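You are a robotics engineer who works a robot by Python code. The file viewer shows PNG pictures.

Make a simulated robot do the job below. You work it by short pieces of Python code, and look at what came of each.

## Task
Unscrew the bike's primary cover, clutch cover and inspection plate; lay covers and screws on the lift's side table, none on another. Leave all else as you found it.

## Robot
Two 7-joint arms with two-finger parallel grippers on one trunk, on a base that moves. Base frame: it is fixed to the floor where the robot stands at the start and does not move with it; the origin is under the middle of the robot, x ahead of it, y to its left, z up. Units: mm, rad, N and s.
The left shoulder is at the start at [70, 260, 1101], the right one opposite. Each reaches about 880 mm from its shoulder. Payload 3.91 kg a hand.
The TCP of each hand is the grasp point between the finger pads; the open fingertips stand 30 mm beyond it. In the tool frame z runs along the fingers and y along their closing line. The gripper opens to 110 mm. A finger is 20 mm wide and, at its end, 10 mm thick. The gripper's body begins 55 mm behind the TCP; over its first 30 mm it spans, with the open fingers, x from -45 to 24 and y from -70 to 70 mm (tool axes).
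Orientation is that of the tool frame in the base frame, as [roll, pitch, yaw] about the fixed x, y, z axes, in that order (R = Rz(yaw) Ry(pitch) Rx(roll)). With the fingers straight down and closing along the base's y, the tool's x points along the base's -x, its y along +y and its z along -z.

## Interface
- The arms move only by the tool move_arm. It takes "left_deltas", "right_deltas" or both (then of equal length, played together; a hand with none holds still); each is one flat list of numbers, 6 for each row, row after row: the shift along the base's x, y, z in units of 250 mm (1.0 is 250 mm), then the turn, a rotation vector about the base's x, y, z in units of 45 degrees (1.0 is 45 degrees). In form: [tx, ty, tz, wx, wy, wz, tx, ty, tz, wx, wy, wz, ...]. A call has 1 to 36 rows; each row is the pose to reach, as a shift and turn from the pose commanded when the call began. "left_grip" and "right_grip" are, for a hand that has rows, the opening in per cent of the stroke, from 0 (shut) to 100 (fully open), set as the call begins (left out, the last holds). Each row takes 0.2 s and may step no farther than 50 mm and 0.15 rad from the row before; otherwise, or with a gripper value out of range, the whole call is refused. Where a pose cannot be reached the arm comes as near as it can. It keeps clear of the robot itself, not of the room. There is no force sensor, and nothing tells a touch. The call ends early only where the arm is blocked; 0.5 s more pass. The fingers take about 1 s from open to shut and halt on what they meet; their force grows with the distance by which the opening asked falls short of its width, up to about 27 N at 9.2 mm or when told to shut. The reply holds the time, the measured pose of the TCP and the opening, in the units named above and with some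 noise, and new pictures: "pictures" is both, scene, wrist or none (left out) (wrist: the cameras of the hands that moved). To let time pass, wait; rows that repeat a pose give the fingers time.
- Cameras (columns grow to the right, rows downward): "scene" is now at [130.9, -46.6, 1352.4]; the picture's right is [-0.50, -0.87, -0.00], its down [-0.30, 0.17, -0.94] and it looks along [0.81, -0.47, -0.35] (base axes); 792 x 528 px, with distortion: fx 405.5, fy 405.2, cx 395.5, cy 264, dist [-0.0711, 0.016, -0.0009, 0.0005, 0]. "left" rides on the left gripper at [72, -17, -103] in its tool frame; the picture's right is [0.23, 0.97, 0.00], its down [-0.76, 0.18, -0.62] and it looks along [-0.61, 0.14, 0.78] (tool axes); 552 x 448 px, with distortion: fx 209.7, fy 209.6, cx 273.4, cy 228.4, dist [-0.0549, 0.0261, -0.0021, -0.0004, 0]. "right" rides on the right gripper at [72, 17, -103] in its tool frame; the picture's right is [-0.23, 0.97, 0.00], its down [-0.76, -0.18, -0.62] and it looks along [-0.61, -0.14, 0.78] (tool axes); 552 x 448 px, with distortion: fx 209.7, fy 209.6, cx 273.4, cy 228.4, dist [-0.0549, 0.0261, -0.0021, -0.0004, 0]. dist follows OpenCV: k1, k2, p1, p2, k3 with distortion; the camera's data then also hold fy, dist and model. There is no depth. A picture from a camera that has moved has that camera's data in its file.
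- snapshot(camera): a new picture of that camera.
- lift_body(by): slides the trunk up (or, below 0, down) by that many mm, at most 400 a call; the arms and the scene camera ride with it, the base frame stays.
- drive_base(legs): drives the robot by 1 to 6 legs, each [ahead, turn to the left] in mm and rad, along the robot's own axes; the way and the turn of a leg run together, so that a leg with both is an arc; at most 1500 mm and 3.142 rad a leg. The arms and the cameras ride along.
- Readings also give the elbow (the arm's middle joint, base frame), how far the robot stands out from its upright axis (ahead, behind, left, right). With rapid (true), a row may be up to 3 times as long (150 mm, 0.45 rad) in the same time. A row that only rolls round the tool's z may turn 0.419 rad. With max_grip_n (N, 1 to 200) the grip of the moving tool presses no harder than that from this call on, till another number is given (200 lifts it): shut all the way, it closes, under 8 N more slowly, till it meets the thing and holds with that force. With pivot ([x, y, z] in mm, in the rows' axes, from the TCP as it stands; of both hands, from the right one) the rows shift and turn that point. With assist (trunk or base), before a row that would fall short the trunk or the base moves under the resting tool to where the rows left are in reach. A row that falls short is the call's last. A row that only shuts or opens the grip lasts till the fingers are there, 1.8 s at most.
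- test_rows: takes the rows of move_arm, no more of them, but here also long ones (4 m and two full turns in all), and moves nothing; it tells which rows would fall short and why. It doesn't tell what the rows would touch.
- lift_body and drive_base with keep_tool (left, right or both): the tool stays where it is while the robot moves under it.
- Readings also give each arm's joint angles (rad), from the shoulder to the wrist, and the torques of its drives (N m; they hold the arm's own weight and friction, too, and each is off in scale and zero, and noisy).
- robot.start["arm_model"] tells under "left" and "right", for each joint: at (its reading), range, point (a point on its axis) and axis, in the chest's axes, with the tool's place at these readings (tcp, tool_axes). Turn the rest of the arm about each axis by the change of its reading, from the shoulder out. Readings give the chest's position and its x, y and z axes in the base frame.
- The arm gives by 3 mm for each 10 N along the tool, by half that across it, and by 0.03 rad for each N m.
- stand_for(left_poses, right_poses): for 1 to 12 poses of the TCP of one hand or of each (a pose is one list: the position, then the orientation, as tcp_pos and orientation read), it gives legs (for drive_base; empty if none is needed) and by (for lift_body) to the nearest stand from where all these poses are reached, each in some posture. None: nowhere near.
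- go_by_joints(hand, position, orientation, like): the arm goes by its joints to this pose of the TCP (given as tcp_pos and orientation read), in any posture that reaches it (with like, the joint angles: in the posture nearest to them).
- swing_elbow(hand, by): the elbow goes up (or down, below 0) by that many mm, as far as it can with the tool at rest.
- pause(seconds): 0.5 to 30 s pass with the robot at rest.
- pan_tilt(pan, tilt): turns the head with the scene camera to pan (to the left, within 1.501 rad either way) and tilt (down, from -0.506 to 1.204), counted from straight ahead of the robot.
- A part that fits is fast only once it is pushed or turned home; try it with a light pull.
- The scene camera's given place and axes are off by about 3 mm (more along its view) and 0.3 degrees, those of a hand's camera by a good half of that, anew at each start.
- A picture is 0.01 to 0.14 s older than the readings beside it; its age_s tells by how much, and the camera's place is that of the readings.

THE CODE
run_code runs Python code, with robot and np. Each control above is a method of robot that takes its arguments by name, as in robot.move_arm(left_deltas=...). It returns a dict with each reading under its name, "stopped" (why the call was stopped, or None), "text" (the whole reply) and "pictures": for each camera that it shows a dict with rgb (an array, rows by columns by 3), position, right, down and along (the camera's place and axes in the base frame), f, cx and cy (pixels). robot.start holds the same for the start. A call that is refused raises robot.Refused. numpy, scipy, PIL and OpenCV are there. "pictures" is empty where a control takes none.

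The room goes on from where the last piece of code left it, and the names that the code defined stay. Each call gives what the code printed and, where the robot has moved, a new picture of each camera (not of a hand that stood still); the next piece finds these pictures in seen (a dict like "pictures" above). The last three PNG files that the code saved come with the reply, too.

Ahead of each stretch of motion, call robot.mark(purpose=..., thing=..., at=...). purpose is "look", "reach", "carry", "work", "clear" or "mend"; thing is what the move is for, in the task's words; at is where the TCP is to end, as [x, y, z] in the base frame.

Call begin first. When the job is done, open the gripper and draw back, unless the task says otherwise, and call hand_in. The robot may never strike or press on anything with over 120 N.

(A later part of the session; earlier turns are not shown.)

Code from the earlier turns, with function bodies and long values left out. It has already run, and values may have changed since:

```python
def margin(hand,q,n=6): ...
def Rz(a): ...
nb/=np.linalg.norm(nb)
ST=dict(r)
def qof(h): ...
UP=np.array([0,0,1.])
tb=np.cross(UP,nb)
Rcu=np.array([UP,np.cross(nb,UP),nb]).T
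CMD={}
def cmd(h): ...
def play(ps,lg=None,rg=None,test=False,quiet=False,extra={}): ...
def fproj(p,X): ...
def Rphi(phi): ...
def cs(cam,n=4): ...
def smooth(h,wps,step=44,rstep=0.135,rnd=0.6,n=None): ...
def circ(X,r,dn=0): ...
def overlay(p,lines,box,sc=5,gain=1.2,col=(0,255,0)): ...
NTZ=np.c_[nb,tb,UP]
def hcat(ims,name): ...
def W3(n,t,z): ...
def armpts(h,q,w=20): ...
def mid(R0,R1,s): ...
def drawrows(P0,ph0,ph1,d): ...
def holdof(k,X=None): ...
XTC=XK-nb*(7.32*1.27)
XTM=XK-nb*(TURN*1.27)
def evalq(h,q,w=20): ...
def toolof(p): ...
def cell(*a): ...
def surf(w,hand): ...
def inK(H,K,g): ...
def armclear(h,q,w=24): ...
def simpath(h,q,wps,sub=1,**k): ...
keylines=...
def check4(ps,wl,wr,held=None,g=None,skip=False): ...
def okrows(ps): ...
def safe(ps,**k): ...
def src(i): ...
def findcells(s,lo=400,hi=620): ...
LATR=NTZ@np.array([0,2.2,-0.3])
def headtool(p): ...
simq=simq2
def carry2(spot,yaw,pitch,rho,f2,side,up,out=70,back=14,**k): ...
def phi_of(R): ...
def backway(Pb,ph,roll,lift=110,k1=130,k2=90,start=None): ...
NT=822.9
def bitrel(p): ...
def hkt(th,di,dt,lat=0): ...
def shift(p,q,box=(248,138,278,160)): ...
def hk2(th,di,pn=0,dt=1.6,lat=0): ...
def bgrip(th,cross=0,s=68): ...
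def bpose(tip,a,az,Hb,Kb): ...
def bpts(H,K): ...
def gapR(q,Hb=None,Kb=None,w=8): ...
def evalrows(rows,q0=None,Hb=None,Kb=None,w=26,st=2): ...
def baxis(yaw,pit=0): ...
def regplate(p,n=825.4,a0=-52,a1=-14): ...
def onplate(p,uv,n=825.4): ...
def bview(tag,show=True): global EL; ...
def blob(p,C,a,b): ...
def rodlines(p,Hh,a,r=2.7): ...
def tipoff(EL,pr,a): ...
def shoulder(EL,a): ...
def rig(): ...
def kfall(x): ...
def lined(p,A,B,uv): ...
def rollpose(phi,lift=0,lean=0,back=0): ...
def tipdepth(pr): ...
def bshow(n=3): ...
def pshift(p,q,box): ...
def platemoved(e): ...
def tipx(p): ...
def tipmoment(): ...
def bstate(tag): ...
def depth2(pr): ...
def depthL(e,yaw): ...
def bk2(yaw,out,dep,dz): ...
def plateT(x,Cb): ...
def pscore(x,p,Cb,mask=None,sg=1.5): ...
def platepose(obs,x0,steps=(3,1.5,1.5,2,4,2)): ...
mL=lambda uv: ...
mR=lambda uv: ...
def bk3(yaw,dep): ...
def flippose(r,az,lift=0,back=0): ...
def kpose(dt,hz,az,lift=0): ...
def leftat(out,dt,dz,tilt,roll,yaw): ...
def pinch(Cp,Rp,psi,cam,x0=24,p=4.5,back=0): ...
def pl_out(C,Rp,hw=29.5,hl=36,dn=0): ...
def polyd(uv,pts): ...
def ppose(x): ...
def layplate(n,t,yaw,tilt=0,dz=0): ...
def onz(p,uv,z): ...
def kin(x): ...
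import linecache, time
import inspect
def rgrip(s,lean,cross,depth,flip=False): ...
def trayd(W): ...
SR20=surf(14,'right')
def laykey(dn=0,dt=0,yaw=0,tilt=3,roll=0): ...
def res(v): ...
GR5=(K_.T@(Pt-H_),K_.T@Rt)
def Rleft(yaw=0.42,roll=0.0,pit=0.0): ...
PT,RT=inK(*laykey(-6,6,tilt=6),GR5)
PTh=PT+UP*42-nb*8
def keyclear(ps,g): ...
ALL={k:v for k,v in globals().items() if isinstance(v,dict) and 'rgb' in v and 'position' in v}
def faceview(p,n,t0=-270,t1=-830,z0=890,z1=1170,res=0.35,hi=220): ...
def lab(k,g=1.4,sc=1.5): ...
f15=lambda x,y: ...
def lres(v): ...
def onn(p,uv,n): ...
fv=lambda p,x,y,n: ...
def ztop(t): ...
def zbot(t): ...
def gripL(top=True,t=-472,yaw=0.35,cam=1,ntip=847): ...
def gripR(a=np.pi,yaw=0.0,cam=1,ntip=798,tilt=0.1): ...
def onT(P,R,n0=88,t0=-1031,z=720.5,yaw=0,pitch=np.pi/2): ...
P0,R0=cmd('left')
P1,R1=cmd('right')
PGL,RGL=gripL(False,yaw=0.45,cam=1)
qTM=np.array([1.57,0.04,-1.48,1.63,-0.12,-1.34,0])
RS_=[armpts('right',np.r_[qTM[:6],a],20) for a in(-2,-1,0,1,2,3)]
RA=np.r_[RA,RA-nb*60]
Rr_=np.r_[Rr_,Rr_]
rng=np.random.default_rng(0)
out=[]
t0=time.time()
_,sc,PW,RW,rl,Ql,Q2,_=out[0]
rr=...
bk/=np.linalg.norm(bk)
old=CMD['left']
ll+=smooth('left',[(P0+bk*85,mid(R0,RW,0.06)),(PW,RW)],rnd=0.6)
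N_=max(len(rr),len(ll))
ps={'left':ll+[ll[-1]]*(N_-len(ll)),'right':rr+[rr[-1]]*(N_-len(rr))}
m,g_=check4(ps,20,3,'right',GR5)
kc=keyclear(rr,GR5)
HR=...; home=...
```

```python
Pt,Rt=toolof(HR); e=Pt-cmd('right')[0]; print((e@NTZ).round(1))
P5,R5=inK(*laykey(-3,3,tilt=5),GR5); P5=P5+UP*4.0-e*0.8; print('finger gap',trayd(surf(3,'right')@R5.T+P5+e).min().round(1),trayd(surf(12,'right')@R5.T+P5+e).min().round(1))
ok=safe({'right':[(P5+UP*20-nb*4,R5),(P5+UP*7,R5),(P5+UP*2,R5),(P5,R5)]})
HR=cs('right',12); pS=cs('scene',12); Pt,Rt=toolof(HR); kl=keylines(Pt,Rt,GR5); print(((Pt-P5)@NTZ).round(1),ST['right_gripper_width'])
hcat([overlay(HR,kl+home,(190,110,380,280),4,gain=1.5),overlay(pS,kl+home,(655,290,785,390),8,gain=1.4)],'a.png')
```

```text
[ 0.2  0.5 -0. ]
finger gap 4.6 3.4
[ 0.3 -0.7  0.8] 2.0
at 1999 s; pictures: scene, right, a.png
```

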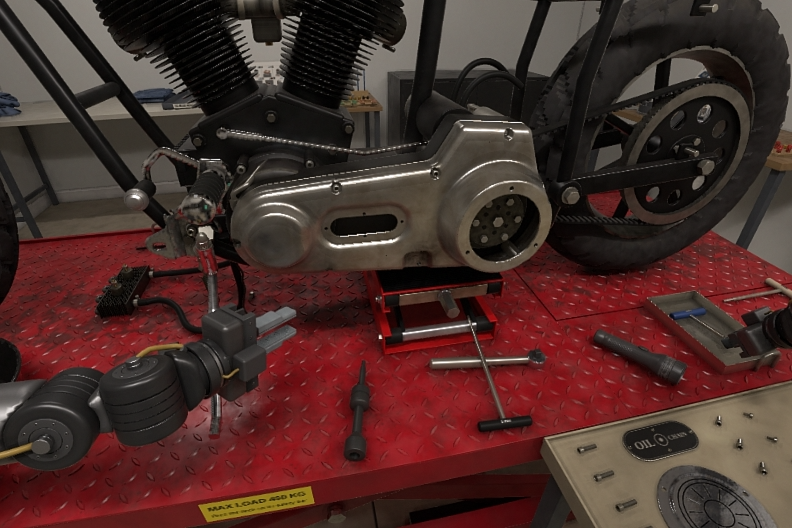

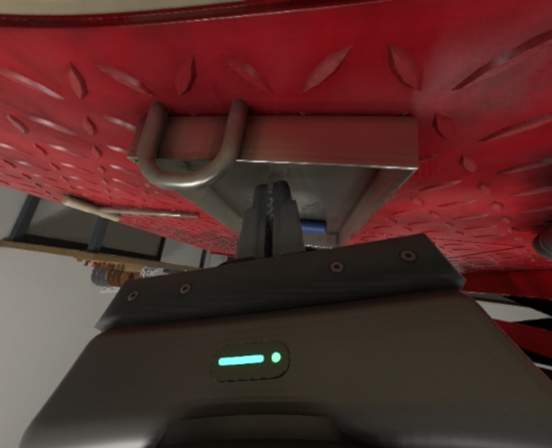

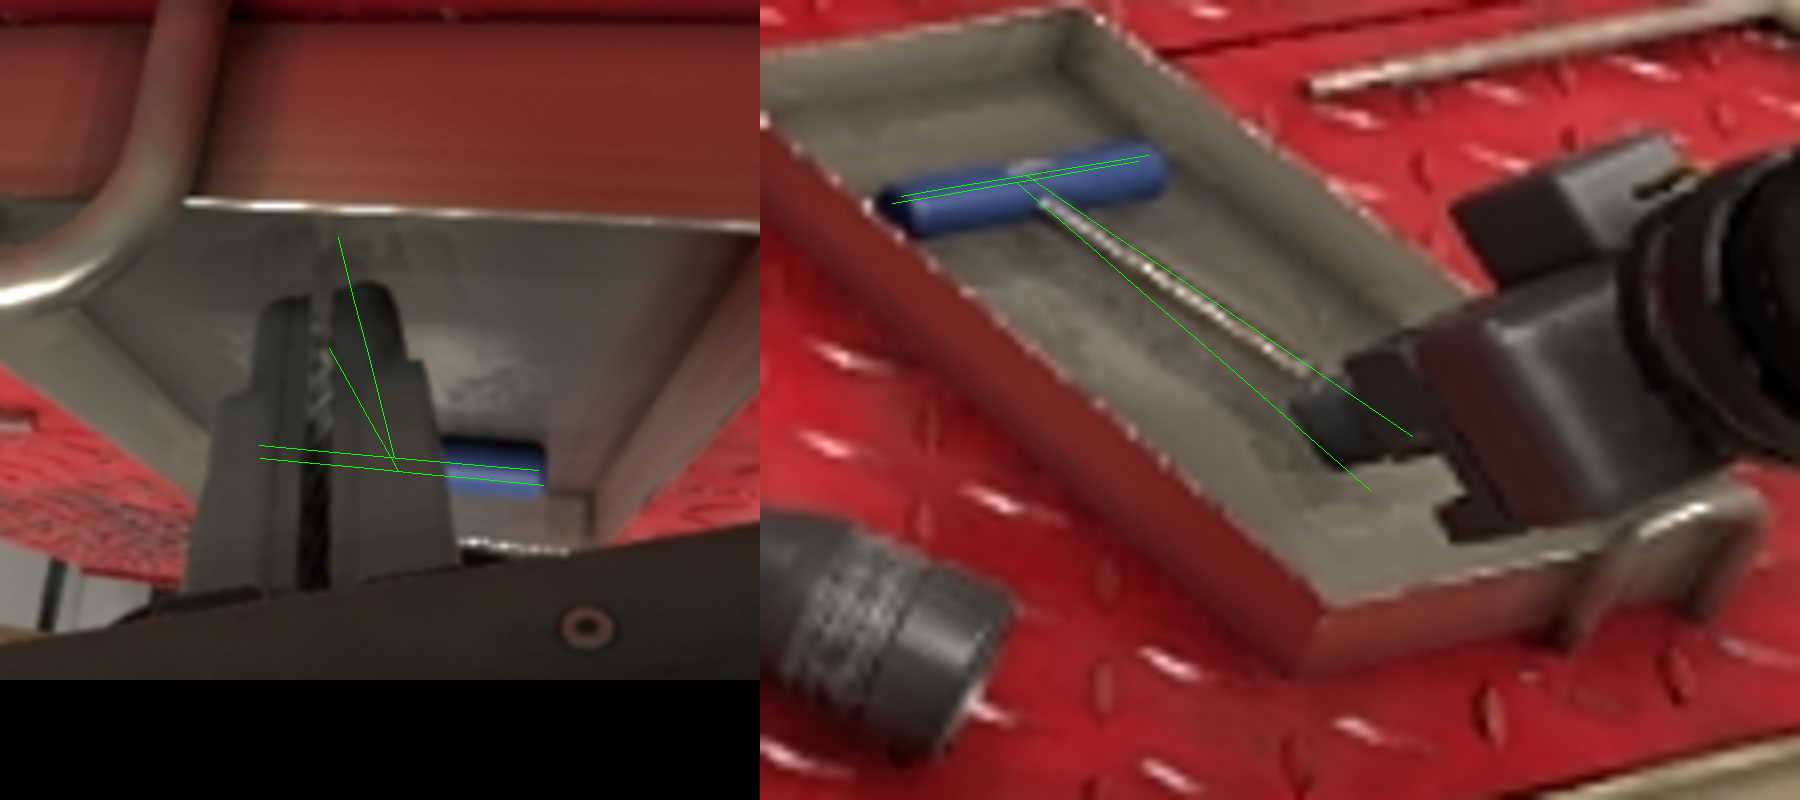

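```python
P5=P5-UP*2.2; safe({'right':[(P5,R5)]})
robot.mark(purpose='clear',thing='let go of the blue hex key',at=[float(v) for v in P5+UP*60])
play({'right':[(P5,R5)]},rg=14,quiet=True); HR=cs('right',8); pS=cs('scene',12)
hcat([overlay(HR,home,(190,110,380,280),4,gain=1.5),overlay(pS,home,(655,290,785,390),8,gain=1.4)],'a.png')
ks=findcells('spinout(',0,760); print(ks,findcells('XTM',0,760),findcells('XTC',0,760))
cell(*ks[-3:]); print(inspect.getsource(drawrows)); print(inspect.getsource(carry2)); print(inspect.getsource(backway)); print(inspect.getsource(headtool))
```

```text
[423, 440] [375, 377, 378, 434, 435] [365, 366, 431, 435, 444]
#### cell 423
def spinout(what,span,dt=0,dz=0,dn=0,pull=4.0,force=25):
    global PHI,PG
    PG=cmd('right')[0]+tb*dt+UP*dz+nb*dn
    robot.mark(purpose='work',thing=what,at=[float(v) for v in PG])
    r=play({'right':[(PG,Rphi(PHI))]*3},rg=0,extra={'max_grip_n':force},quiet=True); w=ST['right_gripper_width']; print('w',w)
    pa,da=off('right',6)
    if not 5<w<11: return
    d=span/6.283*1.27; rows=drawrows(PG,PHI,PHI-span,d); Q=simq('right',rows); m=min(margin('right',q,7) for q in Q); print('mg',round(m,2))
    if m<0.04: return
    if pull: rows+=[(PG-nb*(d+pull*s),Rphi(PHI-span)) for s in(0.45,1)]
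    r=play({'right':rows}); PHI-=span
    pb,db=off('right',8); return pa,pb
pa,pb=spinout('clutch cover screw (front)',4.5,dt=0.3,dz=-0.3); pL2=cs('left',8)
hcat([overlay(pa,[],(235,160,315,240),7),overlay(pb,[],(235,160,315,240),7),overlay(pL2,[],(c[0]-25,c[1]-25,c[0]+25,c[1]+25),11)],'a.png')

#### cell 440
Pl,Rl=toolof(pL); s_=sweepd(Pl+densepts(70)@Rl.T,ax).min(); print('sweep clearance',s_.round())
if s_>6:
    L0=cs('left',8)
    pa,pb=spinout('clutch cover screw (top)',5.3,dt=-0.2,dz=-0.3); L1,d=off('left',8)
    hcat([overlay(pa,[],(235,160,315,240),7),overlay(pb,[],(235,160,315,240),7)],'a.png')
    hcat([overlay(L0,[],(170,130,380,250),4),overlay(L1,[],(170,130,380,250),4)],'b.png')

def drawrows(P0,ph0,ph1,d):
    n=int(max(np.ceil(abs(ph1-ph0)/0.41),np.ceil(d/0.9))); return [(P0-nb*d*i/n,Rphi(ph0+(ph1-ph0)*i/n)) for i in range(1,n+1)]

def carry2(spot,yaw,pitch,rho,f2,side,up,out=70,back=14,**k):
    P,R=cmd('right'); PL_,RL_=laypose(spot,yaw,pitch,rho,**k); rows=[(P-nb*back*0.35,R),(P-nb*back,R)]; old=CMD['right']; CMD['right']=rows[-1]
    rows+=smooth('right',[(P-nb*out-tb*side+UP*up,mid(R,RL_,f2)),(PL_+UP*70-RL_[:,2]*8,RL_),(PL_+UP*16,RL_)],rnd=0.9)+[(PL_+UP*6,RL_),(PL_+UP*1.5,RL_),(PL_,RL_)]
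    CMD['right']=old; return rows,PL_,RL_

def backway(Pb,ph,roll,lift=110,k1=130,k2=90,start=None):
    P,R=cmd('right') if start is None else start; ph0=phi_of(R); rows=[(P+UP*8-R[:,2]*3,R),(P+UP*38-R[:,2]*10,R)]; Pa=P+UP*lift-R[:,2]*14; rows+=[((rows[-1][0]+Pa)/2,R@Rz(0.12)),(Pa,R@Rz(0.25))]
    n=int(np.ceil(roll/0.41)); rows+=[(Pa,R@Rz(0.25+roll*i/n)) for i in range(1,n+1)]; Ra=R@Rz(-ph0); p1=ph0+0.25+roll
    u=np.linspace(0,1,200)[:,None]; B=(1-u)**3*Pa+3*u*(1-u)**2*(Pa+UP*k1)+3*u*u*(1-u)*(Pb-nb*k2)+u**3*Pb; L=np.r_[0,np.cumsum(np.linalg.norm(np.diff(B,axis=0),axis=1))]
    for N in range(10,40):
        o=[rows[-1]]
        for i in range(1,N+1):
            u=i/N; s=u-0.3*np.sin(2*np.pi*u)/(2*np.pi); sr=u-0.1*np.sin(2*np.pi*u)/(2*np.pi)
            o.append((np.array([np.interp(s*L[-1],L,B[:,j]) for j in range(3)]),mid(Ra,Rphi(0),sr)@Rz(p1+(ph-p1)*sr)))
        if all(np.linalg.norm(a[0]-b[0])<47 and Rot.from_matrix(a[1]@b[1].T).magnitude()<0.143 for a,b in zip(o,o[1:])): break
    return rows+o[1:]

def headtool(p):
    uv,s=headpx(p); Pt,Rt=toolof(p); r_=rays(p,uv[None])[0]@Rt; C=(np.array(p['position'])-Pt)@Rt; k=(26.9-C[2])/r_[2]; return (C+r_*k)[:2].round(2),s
at 2000 s; pictures: scene, right, a.png
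```

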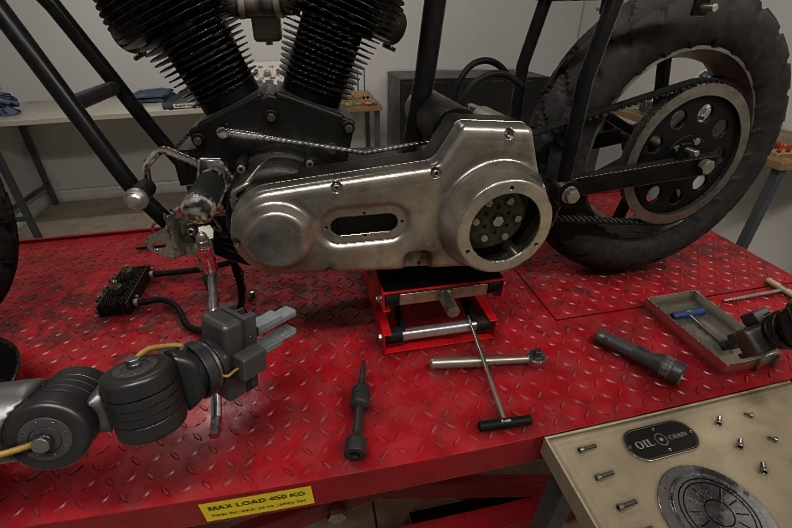

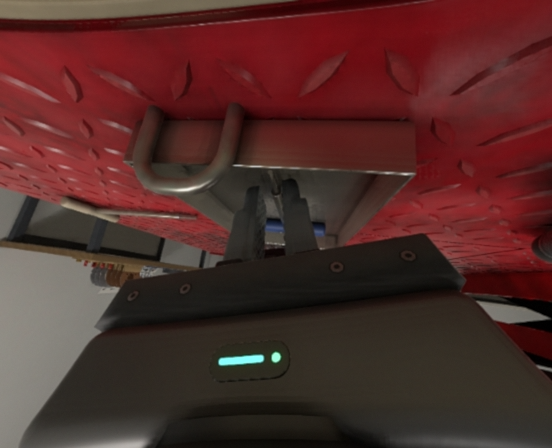

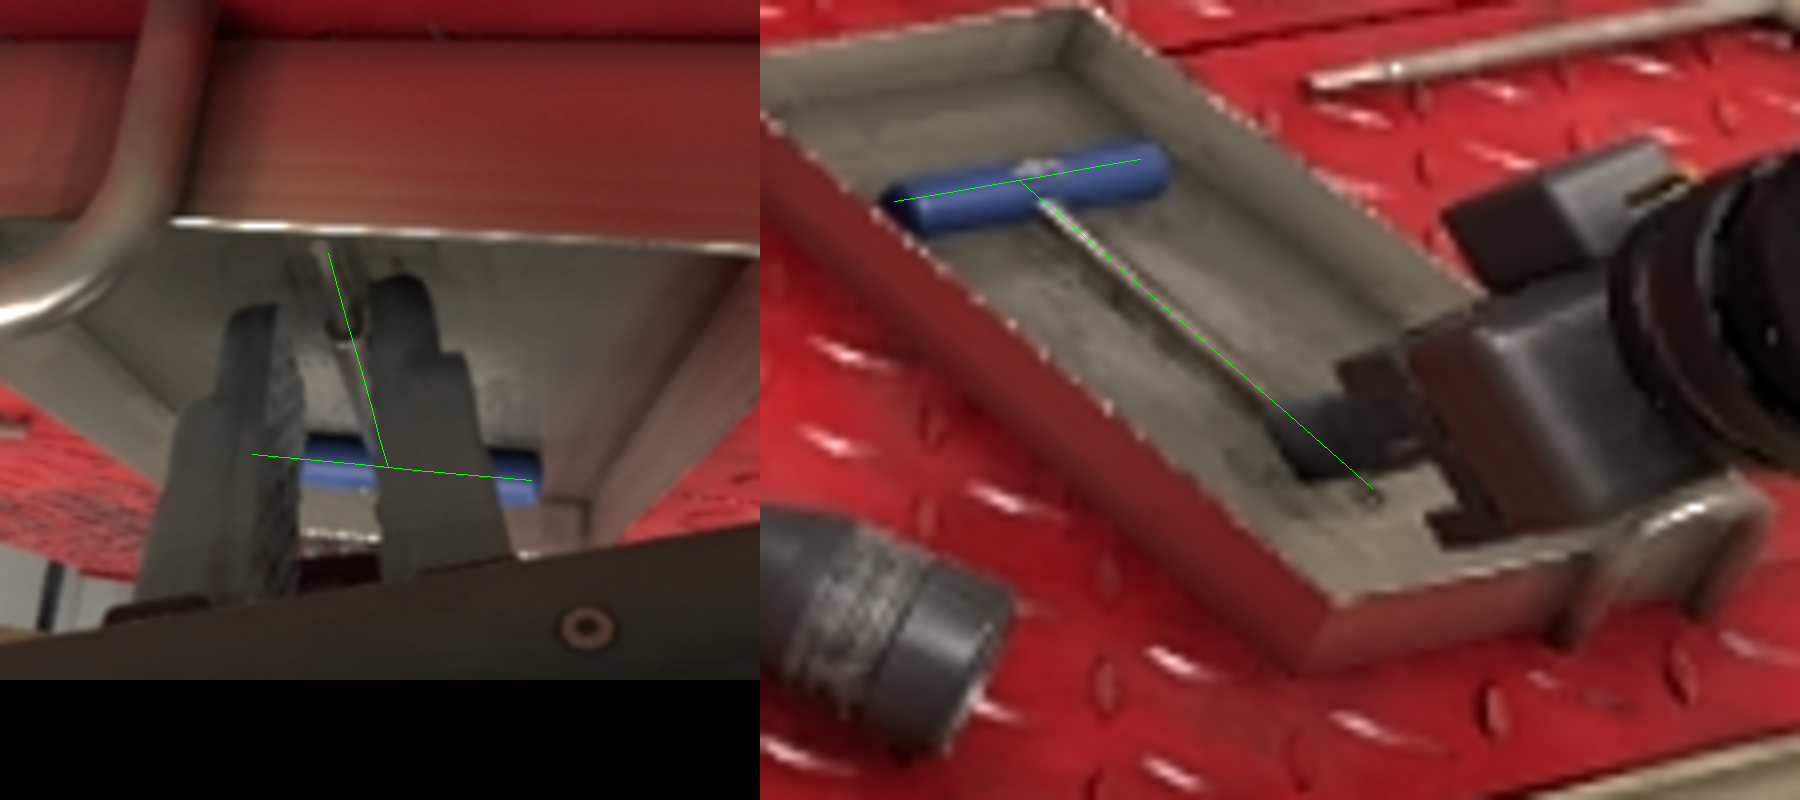

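```python
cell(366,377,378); ks=findcells('drawrows',0,423); print(ks); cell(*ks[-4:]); print([ (k,src(k)[:90].replace('\n',' | ')) for k in findcells("thing='primary",300,423)+findcells("primary cover screw",340,423)][-14:]); print((XTM@NTZ).round(1),(XTC@NTZ).round(1),(Rcu.T@NTZ).round(3))
```

```text
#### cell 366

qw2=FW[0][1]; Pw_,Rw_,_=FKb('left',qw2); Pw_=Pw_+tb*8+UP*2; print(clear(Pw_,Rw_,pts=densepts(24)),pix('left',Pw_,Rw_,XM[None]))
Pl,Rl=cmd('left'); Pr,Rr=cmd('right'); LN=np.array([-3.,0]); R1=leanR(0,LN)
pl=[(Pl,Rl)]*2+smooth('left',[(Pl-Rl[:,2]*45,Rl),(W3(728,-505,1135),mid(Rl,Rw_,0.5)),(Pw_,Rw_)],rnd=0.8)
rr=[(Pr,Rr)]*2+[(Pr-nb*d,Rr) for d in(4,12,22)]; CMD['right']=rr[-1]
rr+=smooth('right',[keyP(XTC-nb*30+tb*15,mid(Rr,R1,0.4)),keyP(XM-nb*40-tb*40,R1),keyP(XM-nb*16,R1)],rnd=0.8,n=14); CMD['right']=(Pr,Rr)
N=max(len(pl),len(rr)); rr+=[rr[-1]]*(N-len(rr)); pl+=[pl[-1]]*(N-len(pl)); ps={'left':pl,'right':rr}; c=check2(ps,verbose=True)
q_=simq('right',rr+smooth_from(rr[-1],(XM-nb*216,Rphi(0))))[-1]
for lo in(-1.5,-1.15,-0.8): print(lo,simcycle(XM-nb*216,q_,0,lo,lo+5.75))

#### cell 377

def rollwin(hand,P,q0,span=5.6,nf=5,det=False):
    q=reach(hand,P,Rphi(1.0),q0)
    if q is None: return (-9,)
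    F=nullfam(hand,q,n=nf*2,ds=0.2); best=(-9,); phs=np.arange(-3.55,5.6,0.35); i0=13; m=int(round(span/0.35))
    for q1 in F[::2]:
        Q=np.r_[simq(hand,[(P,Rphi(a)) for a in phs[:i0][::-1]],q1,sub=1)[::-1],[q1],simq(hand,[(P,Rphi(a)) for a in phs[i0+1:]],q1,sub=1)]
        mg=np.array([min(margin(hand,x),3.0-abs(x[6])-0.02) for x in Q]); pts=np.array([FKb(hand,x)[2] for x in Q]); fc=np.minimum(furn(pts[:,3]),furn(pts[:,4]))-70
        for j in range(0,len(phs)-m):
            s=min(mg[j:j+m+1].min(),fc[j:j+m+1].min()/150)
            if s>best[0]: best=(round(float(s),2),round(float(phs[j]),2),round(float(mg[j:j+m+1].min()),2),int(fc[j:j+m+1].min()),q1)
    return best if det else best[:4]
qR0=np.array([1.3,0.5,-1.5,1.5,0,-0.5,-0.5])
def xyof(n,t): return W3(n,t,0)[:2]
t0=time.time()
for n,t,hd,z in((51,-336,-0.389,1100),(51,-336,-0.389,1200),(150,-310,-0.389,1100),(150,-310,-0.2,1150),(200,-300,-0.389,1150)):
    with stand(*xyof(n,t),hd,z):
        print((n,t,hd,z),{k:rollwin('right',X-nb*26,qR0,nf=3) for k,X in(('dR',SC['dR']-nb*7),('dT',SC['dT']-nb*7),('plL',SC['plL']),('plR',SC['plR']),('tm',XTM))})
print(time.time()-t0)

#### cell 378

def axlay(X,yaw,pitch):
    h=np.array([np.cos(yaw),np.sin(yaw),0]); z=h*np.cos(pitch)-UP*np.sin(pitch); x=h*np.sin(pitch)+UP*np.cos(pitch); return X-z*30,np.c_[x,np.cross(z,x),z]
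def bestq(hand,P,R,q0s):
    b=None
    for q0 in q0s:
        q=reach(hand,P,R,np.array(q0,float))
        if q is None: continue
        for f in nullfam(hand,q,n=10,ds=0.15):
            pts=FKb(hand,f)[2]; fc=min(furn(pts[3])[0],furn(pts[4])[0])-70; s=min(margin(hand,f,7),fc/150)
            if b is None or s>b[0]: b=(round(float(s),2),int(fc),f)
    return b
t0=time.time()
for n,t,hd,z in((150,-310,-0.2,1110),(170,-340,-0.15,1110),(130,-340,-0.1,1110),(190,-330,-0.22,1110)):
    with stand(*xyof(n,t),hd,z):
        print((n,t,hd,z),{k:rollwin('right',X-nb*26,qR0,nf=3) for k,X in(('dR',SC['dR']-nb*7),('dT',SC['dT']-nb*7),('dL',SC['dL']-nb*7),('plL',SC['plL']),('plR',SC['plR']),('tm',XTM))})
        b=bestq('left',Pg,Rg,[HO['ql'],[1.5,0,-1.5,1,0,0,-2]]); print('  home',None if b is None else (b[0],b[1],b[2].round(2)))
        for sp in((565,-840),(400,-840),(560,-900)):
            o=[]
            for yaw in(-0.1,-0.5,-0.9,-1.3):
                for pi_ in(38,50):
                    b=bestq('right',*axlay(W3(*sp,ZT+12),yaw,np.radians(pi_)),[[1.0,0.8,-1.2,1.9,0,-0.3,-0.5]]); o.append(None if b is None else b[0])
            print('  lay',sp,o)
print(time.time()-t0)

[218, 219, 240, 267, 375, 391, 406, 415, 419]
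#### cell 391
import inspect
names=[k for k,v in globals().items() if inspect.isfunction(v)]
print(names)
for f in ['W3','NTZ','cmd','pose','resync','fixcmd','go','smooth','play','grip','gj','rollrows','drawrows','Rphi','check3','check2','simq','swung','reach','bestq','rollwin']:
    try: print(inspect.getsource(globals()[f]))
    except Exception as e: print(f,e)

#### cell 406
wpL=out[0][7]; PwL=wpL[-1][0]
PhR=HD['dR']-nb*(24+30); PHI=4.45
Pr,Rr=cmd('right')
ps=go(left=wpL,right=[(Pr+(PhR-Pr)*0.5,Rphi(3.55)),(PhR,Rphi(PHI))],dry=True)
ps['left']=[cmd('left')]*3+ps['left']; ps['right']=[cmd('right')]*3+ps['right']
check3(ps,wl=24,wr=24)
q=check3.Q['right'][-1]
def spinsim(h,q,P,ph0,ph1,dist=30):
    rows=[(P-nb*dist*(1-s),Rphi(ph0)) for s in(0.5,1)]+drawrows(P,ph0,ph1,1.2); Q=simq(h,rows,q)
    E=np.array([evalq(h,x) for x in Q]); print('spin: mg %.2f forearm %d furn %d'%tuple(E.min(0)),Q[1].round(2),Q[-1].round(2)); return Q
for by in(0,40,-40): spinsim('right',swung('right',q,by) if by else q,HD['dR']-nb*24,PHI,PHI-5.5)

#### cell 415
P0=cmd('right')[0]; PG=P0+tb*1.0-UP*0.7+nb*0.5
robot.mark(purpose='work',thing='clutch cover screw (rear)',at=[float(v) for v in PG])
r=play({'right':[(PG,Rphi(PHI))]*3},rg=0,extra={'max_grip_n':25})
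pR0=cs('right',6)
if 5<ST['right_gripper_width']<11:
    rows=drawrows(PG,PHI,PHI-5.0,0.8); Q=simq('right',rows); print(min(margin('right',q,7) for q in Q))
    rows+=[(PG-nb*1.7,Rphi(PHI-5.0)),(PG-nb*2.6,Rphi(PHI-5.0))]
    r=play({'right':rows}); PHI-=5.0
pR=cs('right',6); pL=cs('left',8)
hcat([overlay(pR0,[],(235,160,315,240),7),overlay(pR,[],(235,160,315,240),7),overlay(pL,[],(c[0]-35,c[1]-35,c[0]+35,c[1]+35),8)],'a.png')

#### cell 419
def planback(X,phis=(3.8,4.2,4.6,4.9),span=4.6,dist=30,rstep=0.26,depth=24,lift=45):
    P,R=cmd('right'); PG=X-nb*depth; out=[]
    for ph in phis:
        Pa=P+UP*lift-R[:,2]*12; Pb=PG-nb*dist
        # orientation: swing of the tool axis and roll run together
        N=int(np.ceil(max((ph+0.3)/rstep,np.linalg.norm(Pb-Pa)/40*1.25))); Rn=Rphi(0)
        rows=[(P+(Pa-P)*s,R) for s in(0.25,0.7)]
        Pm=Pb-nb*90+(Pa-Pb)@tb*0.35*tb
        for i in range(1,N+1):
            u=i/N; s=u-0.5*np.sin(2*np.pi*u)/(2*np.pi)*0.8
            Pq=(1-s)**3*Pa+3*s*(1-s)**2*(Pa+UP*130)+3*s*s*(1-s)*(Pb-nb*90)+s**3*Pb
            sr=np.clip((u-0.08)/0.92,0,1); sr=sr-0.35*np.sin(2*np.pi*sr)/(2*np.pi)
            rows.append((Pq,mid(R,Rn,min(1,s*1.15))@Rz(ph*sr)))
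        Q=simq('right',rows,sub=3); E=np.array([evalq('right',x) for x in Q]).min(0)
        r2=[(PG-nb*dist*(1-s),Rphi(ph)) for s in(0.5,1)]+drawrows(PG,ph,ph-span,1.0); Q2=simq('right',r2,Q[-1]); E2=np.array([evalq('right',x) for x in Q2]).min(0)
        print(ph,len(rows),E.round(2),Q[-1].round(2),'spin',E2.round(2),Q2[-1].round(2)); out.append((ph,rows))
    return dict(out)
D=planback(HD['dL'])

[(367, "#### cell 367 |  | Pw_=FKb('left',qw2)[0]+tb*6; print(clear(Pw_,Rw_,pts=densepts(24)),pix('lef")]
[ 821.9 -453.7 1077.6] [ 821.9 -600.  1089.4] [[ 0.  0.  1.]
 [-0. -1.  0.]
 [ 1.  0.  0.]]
at 2000 s; pictures: none, as the robot has not moved
```

```python
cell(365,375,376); ks=[k for k in range(250,376) if 'rg=0' in src(k) and ('screw' in src(k)) and 'max_grip_n' in src(k)]; print(ks); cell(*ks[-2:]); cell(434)
```

```text
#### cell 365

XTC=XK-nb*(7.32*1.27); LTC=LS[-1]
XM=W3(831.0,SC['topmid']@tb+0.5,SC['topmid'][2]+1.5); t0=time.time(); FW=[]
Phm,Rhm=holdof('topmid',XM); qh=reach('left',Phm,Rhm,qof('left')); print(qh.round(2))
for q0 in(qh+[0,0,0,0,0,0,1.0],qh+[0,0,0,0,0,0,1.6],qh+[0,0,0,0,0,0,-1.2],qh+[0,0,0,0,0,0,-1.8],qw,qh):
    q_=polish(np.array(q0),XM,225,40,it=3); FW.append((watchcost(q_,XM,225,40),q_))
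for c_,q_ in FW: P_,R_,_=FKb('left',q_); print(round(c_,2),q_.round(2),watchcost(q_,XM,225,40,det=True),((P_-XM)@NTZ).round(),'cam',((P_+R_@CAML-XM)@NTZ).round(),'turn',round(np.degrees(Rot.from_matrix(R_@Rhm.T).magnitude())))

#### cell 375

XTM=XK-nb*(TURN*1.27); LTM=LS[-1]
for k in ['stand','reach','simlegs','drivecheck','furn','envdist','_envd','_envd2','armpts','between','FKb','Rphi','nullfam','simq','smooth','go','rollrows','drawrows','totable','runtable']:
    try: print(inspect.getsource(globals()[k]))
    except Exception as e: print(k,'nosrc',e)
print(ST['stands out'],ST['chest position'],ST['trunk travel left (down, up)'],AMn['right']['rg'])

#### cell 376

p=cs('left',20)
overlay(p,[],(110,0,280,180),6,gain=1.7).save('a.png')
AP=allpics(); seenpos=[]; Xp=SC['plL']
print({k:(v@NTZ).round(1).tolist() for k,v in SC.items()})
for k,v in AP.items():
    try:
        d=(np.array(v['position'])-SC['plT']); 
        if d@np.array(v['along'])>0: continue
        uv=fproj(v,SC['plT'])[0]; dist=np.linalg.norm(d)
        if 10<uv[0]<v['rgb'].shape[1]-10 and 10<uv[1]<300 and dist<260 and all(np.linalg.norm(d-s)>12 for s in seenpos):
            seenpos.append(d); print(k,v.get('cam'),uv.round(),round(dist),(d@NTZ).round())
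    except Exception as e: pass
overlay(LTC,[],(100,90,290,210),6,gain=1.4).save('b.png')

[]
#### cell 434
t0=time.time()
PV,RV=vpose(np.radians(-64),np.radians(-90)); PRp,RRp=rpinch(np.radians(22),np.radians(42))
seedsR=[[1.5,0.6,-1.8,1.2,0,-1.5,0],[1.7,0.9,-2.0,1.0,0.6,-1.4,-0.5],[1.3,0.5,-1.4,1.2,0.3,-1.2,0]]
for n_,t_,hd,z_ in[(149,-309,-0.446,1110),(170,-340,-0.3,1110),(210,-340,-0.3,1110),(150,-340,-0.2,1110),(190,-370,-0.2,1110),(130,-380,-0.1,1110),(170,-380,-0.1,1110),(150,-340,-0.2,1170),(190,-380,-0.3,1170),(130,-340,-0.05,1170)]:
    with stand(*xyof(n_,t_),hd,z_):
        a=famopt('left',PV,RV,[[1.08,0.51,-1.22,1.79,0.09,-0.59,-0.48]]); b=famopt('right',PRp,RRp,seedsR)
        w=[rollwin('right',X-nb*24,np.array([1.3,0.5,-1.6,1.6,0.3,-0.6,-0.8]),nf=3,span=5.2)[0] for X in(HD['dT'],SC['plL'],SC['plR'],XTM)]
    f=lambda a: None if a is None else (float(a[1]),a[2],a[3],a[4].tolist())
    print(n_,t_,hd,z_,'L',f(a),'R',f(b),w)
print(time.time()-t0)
at 2000 s; pictures: none, as the robot has not moved
```

```python
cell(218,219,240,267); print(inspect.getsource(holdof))
ims=[]
for k in('E1','H1p','T5','W6','LB0'):
    p=ALL[k]; c=fproj(p,XTM[None])[0].astype(int); ims.append(overlay(p,[circ(XTM,4.76,nb)],(c[0]-32,c[1]-32,c[0]+32,c[1]+32),6,gain=1.2))
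hcat(ims,'a.png')
```

```text
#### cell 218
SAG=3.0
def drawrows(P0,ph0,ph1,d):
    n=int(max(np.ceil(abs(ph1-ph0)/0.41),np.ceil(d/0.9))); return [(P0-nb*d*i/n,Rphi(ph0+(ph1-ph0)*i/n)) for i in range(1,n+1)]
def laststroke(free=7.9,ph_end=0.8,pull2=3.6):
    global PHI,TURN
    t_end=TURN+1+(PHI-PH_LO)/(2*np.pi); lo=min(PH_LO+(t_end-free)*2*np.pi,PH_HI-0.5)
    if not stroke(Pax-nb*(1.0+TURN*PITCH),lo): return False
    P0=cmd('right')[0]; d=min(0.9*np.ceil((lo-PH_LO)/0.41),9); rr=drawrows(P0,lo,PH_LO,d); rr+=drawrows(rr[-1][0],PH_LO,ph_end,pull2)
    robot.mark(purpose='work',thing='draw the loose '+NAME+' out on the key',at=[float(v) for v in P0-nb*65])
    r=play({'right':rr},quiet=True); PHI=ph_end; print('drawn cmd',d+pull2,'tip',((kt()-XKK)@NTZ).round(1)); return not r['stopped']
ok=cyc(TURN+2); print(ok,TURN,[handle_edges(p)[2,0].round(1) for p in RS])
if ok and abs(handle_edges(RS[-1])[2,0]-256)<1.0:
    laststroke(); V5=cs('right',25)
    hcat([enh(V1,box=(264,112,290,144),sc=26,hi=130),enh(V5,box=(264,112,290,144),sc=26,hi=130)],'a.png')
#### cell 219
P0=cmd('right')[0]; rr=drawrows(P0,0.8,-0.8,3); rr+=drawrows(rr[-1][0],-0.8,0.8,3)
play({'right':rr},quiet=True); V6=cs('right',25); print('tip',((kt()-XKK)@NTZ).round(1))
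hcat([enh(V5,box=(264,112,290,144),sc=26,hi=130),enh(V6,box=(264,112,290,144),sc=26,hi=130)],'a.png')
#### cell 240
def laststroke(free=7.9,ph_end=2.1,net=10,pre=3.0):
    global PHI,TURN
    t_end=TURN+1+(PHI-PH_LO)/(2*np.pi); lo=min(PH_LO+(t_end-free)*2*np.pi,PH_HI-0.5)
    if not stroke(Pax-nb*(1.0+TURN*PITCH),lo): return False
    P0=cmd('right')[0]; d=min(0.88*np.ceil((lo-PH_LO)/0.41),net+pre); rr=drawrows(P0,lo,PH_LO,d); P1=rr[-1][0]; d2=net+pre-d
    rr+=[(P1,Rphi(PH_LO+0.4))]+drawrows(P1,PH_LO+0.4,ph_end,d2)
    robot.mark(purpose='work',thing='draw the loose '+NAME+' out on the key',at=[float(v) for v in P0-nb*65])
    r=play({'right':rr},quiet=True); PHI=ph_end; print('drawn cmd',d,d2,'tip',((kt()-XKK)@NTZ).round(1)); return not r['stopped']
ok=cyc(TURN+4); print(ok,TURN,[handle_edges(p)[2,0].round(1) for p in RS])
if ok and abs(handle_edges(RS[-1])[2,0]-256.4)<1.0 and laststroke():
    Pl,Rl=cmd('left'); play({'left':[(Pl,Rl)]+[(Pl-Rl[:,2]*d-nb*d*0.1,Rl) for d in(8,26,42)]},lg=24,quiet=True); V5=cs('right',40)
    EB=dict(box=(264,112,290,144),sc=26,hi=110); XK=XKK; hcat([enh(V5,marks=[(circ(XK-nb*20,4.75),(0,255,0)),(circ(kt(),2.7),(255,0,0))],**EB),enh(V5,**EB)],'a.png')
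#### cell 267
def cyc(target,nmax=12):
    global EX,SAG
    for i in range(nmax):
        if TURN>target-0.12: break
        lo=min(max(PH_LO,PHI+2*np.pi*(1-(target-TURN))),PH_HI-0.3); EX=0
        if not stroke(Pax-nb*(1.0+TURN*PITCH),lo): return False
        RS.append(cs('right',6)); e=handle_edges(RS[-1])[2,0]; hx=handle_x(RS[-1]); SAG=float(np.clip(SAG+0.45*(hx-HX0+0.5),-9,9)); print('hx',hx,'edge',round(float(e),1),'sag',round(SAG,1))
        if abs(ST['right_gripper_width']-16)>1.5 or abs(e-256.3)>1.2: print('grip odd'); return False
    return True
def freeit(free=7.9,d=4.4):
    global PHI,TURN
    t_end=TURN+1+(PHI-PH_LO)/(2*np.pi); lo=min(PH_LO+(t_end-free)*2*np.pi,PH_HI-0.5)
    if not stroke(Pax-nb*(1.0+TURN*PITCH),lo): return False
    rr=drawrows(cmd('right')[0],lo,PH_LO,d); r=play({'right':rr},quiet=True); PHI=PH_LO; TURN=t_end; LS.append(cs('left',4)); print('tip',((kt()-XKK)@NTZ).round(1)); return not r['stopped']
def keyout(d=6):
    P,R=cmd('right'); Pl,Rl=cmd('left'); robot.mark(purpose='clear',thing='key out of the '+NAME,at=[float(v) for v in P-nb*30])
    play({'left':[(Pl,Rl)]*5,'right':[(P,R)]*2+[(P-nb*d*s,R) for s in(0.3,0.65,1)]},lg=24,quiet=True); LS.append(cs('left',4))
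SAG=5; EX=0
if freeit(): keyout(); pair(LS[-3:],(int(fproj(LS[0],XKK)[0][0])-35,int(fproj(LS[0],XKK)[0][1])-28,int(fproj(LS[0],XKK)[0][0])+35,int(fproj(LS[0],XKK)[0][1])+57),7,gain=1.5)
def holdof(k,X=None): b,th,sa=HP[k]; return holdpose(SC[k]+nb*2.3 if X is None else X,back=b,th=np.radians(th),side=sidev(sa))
at 2000 s; pictures: a.png
```

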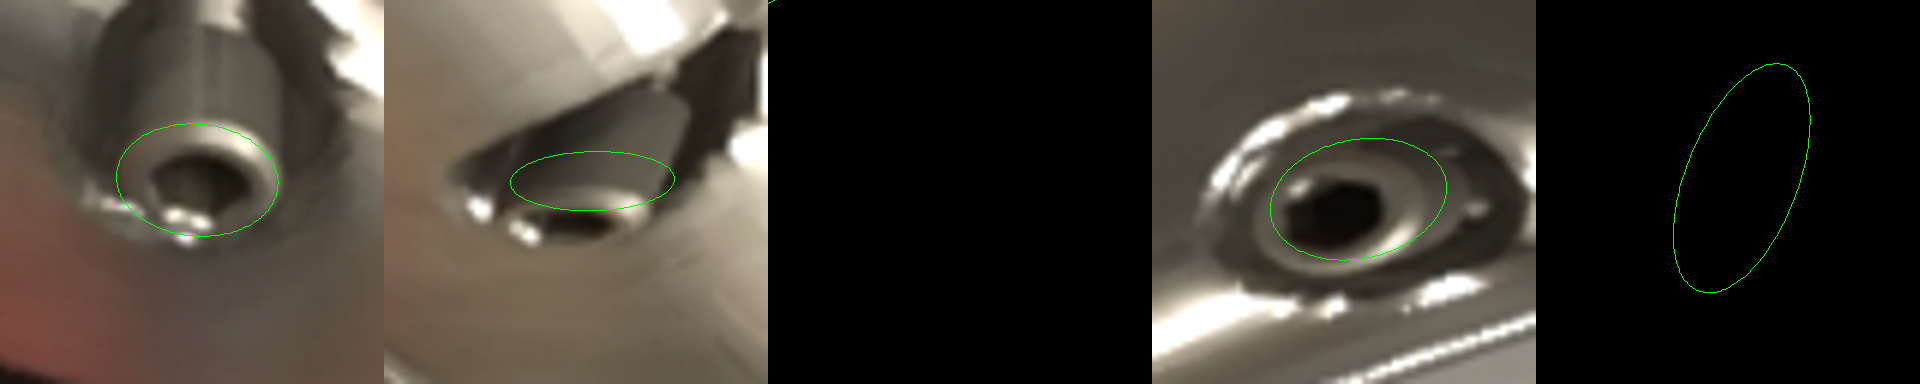

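```python
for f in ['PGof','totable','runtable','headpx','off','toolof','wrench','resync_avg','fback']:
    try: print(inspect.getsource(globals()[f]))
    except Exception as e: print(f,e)
print(findcells('def fback',0,760),findcells('runtable(',0,760)); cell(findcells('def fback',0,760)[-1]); k=findcells('runtable(',0,760)[-1]; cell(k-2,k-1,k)
print([(k,src(k)[:160].replace('\n',' | ')) for k in findcells('824.6',0,760)[:3]])
```

```text
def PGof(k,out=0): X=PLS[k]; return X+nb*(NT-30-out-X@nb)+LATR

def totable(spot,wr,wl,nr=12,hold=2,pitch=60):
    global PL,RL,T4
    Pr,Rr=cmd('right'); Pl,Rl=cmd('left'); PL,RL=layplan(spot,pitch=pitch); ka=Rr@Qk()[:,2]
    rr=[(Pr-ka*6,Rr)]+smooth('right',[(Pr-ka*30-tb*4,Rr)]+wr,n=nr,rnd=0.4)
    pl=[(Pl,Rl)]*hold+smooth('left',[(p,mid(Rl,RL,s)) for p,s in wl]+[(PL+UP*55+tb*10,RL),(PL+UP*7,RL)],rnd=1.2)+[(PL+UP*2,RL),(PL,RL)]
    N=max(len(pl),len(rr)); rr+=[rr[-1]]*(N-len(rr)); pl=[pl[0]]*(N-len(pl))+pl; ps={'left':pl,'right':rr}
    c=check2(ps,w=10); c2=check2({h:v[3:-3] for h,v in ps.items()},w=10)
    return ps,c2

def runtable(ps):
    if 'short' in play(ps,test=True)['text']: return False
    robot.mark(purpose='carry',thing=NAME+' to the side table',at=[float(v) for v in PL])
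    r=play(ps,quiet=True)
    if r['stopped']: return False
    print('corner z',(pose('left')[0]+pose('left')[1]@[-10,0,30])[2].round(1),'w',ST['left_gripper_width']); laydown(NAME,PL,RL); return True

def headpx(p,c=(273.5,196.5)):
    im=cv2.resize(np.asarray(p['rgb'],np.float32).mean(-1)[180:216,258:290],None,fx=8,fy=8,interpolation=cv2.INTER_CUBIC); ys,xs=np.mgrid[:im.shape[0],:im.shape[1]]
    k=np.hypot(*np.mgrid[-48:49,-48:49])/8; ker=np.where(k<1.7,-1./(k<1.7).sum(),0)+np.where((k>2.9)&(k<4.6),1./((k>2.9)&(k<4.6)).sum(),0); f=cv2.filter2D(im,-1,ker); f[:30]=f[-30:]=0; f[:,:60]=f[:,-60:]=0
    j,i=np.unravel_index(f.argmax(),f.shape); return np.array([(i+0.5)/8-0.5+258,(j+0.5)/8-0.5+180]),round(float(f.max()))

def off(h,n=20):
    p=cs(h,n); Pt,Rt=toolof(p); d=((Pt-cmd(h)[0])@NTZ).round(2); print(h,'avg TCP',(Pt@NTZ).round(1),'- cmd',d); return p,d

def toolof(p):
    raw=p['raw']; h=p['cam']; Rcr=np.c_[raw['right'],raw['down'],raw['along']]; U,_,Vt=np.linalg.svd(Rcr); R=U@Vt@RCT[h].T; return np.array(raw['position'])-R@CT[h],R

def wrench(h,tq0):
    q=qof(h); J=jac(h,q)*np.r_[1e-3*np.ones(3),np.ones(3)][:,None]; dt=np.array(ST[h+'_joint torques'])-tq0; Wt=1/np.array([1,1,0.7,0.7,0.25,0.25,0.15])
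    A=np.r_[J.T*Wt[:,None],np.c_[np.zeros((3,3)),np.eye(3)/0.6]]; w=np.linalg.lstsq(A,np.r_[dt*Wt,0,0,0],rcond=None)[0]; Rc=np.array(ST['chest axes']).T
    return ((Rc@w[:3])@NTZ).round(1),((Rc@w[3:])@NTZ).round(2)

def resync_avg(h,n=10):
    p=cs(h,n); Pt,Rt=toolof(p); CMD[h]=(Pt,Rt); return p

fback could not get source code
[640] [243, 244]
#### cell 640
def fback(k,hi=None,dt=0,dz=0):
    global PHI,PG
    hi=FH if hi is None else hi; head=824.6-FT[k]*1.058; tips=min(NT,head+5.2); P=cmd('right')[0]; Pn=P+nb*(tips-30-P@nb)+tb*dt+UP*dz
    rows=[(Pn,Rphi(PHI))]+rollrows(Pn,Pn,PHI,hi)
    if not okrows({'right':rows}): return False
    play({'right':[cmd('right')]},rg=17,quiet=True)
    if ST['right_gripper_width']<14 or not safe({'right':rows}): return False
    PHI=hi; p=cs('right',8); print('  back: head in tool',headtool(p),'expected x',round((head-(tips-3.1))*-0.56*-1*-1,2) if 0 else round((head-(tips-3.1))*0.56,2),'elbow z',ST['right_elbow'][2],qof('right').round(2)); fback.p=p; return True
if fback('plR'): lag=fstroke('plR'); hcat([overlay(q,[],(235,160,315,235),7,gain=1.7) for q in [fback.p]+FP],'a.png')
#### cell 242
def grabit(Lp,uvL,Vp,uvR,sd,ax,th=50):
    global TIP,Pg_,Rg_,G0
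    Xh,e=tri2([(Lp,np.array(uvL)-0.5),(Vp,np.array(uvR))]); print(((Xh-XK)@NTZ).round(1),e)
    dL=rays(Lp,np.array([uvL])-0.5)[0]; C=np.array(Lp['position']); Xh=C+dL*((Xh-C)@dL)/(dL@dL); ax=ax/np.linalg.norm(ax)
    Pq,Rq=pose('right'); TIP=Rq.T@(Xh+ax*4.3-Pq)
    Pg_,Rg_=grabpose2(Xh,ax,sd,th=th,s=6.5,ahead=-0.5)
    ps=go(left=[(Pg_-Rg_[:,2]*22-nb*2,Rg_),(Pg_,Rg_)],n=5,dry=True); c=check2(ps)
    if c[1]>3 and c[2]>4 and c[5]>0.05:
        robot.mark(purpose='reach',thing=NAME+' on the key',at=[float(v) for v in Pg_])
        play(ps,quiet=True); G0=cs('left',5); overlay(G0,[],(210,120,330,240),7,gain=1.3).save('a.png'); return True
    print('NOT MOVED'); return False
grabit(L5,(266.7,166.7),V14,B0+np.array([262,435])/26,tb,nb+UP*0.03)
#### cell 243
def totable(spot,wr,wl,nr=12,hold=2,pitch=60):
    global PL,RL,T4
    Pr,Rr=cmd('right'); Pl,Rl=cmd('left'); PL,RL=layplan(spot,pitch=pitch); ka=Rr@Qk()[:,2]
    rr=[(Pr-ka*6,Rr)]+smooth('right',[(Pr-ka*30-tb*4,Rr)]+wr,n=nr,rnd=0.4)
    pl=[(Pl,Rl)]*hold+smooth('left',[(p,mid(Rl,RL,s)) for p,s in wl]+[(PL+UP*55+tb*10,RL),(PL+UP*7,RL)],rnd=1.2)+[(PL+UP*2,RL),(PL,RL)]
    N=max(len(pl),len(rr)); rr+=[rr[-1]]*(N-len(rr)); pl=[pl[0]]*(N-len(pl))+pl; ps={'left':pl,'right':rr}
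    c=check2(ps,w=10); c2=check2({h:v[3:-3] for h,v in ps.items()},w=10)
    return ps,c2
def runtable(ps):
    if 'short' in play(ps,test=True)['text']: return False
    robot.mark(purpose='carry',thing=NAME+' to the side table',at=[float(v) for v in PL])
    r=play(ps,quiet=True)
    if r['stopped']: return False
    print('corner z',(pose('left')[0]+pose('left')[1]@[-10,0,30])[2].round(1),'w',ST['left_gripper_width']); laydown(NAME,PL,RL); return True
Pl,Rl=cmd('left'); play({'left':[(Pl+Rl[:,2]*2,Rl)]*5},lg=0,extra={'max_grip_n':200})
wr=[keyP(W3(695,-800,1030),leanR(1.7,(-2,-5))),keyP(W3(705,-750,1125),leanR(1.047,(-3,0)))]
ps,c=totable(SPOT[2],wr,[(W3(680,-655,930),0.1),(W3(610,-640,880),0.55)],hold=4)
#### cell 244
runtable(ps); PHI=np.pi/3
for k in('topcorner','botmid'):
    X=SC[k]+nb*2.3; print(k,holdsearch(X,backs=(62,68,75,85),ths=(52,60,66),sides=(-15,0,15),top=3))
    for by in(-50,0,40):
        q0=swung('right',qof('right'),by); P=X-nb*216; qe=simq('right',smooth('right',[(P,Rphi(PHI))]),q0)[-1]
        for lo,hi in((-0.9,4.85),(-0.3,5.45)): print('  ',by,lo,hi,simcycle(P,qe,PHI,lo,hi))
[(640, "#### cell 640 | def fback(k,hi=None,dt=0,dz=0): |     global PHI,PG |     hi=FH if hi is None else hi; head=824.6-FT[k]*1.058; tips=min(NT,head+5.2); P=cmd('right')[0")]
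at 2000 s; pictures: none, as the robot has not moved
```

```python
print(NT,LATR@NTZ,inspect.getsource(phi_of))
PGM=W3(824.2-30,XTM@tb,XTM[2]); PbM=PGM-nb*30; c=[]; P0,R0=cmd('right'); print(phi_of(R0))
for ph in(3.2,3.6,4.0):
  for roll in(0.4,1.2,2.0,2.8):
    for k1,k2 in((130,90),(60,140)):
        rows=backway(PbM,ph,roll,lift=90,k1=k1,k2=k2); Q=simq('right',rows,sub=2); E=np.array([evalq('right',q) for q in Q]).min(0)
        r2=[(PGM-nb*30*(1-s),Rphi(ph+0.39*s)) for s in(0.5,1)]+drawrows(PGM,ph+0.39,ph+0.39-5.0,1.0); Q2=simq('right',r2,Q[-1],sub=2); E2=np.array([evalq('right',q) for q in Q2]).min(0)
        c.append((ph,roll,k1,len(rows),E.round(2),E2.round(2),Q[-1].round(2),Q2[1].round(2),Q2[-1].round(2),int(min(trayd(SR20@R.T+P).min() for P,R in rows[1:12])),rows))
c.sort(key=lambda x:-(min(x[4][0],x[5][0],0.25)*100-x[3]*0.4+min(x[5][2],100)*0.05)); [print(x[:10]) for x in c[:6]]
```

```text
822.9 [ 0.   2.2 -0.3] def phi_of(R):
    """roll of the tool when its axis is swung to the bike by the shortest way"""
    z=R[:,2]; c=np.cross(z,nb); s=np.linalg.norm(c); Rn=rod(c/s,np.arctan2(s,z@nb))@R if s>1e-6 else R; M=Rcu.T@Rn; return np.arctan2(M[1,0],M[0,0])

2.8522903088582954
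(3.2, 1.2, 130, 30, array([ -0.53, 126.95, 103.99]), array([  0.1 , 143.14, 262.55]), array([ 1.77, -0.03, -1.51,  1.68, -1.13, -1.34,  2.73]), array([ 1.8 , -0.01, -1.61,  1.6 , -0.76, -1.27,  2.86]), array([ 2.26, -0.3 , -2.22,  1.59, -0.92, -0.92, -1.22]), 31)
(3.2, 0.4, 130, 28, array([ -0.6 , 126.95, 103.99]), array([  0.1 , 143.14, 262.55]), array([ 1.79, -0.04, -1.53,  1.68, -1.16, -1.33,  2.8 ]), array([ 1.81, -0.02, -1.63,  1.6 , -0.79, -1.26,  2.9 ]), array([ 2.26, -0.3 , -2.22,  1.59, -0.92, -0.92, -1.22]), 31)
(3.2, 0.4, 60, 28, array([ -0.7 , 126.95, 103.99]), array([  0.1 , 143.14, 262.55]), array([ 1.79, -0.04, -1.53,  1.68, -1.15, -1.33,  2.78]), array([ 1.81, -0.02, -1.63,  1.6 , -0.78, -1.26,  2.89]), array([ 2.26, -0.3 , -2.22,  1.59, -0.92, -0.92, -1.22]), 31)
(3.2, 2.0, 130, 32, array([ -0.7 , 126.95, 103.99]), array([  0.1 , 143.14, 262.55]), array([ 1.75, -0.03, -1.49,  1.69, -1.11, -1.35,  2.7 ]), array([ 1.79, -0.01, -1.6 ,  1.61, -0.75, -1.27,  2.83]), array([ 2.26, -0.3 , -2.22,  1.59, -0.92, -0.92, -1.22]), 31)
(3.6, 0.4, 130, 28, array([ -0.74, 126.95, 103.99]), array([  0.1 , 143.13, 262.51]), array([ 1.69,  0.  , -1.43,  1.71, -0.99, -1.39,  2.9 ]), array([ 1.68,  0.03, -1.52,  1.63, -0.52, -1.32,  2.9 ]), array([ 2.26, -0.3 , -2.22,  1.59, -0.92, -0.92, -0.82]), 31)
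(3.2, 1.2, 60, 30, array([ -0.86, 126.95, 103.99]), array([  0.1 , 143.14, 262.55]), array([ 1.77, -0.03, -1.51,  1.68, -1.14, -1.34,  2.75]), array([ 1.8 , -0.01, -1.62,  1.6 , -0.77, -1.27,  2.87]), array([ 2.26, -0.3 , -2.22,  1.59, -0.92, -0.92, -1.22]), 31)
at 2000 s; pictures: none, as the robot has not moved
```

```python
def span_of(q,P,ph,mg=0.14):
    a=ph
    while ph-a<5.6:
        qn=simq('right',[(P,Rphi(a-0.2))],q,sub=1,mg=-1)[0]
        if margin('right',qn,7)<mg: break
        q=qn; a-=0.2
    return round(ph-a,1),q
print(simq.__name__)
rng=np.random.default_rng(0); c=[]; t0=time.time()
while time.time()-t0<45:
    ph=rng.uniform(1.2,3.2); f=rng.uniform(0.35,0.75); Pm=W3(rng.uniform(600,720),rng.uniform(-850,-700),rng.uniform(900,1150))
    Ra=R0@Rz(-phi_of(R0)); Rm=mid(Ra,Rphi(0),f)@Rz(rng.uniform(1.0,3.3))
    rows=[(P0+UP*10-R0[:,2]*3,R0),(P0+UP*42-R0[:,2]*10,R0)]; CMD['right']=rows[-1]; rows+=smooth('right',[(P0+UP*90+tb*30-R0[:,2]*14,mid(R0,Rm,0.15)),(Pm,Rm),(PbM-nb*25-tb*25,Rphi(ph)),(PbM,Rphi(ph))],rnd=0.9); CMD['right']=(P0,R0)
    if len(rows)>32: continue
    Q=simq('right',rows+[(PGM-nb*15,Rphi(ph)),(PGM,Rphi(ph))],sub=2,mg=-1); m=min(margin('right',q,7) for q in Q)
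    if m<0.12: continue
    sp,qe=span_of(Q[-1],PGM,ph); E=np.array([evalq('right',q) for q in Q[::2]]).min(0)
    c.append((round(min(sp,4.8)*10+min(m,0.25)*40-len(rows)*0.5+min(E[2],100)*0.05,1),round(ph,2),sp,len(rows),E.round(2),Q[-1].round(2),qe.round(2),rows))
c.sort(key=lambda x:-x[0]); print(len(c)); [print(x[:7]) for x in c[:6]]
```

```text
simq2
19
(np.float64(41.9), 2.44, 4.4, 24, array([  0.12, 128.95, 105.97]), array([ 1.41,  0.  , -1.42,  1.63,  0.5 , -1.32,  0.19]), array([ 2.21, -0.25, -2.14,  1.58, -0.93, -0.96, -1.87]))
(25.5, 3.17, 2.2, 23, array([  0.38, 128.95, 105.97]), array([ 1.68,  0.03, -1.52,  1.63, -0.52, -1.32,  2.08]), array([ 2.19, -0.24, -2.12,  1.58, -0.94, -0.97,  1.04]))
(25.0, 3.03, 2.2, 24, array([  0.36, 128.95, 105.97]), array([ 1.7 ,  0.02, -1.53,  1.63, -0.56, -1.31,  2.  ]), array([ 2.21, -0.26, -2.15,  1.58, -0.93, -0.95,  0.94]))
(23.5, 2.59, 2.0, 23, array([  0.38, 128.95, 105.97]), array([ 1.7 ,  0.02, -1.53,  1.62, -0.57, -1.31,  1.57]), array([ 2.17, -0.23, -2.09,  1.58, -0.94, -0.99,  0.63]))
(21.5, 2.92, 1.8, 23, array([  0.29, 128.95, 105.97]), array([ 1.74,  0.01, -1.56,  1.62, -0.65, -1.3 ,  2.02]), array([ 2.17, -0.23, -2.09,  1.58, -0.94, -0.99,  1.17]))
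(np.float64(17.5), 2.13, 1.6, 24, array([  0.23, 128.95, 105.97]), array([ 1.8 , -0.01, -1.62,  1.6 , -0.77, -1.27,  1.41]), array([ 2.2 , -0.25, -2.13,  1.58, -0.94, -0.97,  0.62]))
at 2000 s; pictures: none, as the robot has not moved
```

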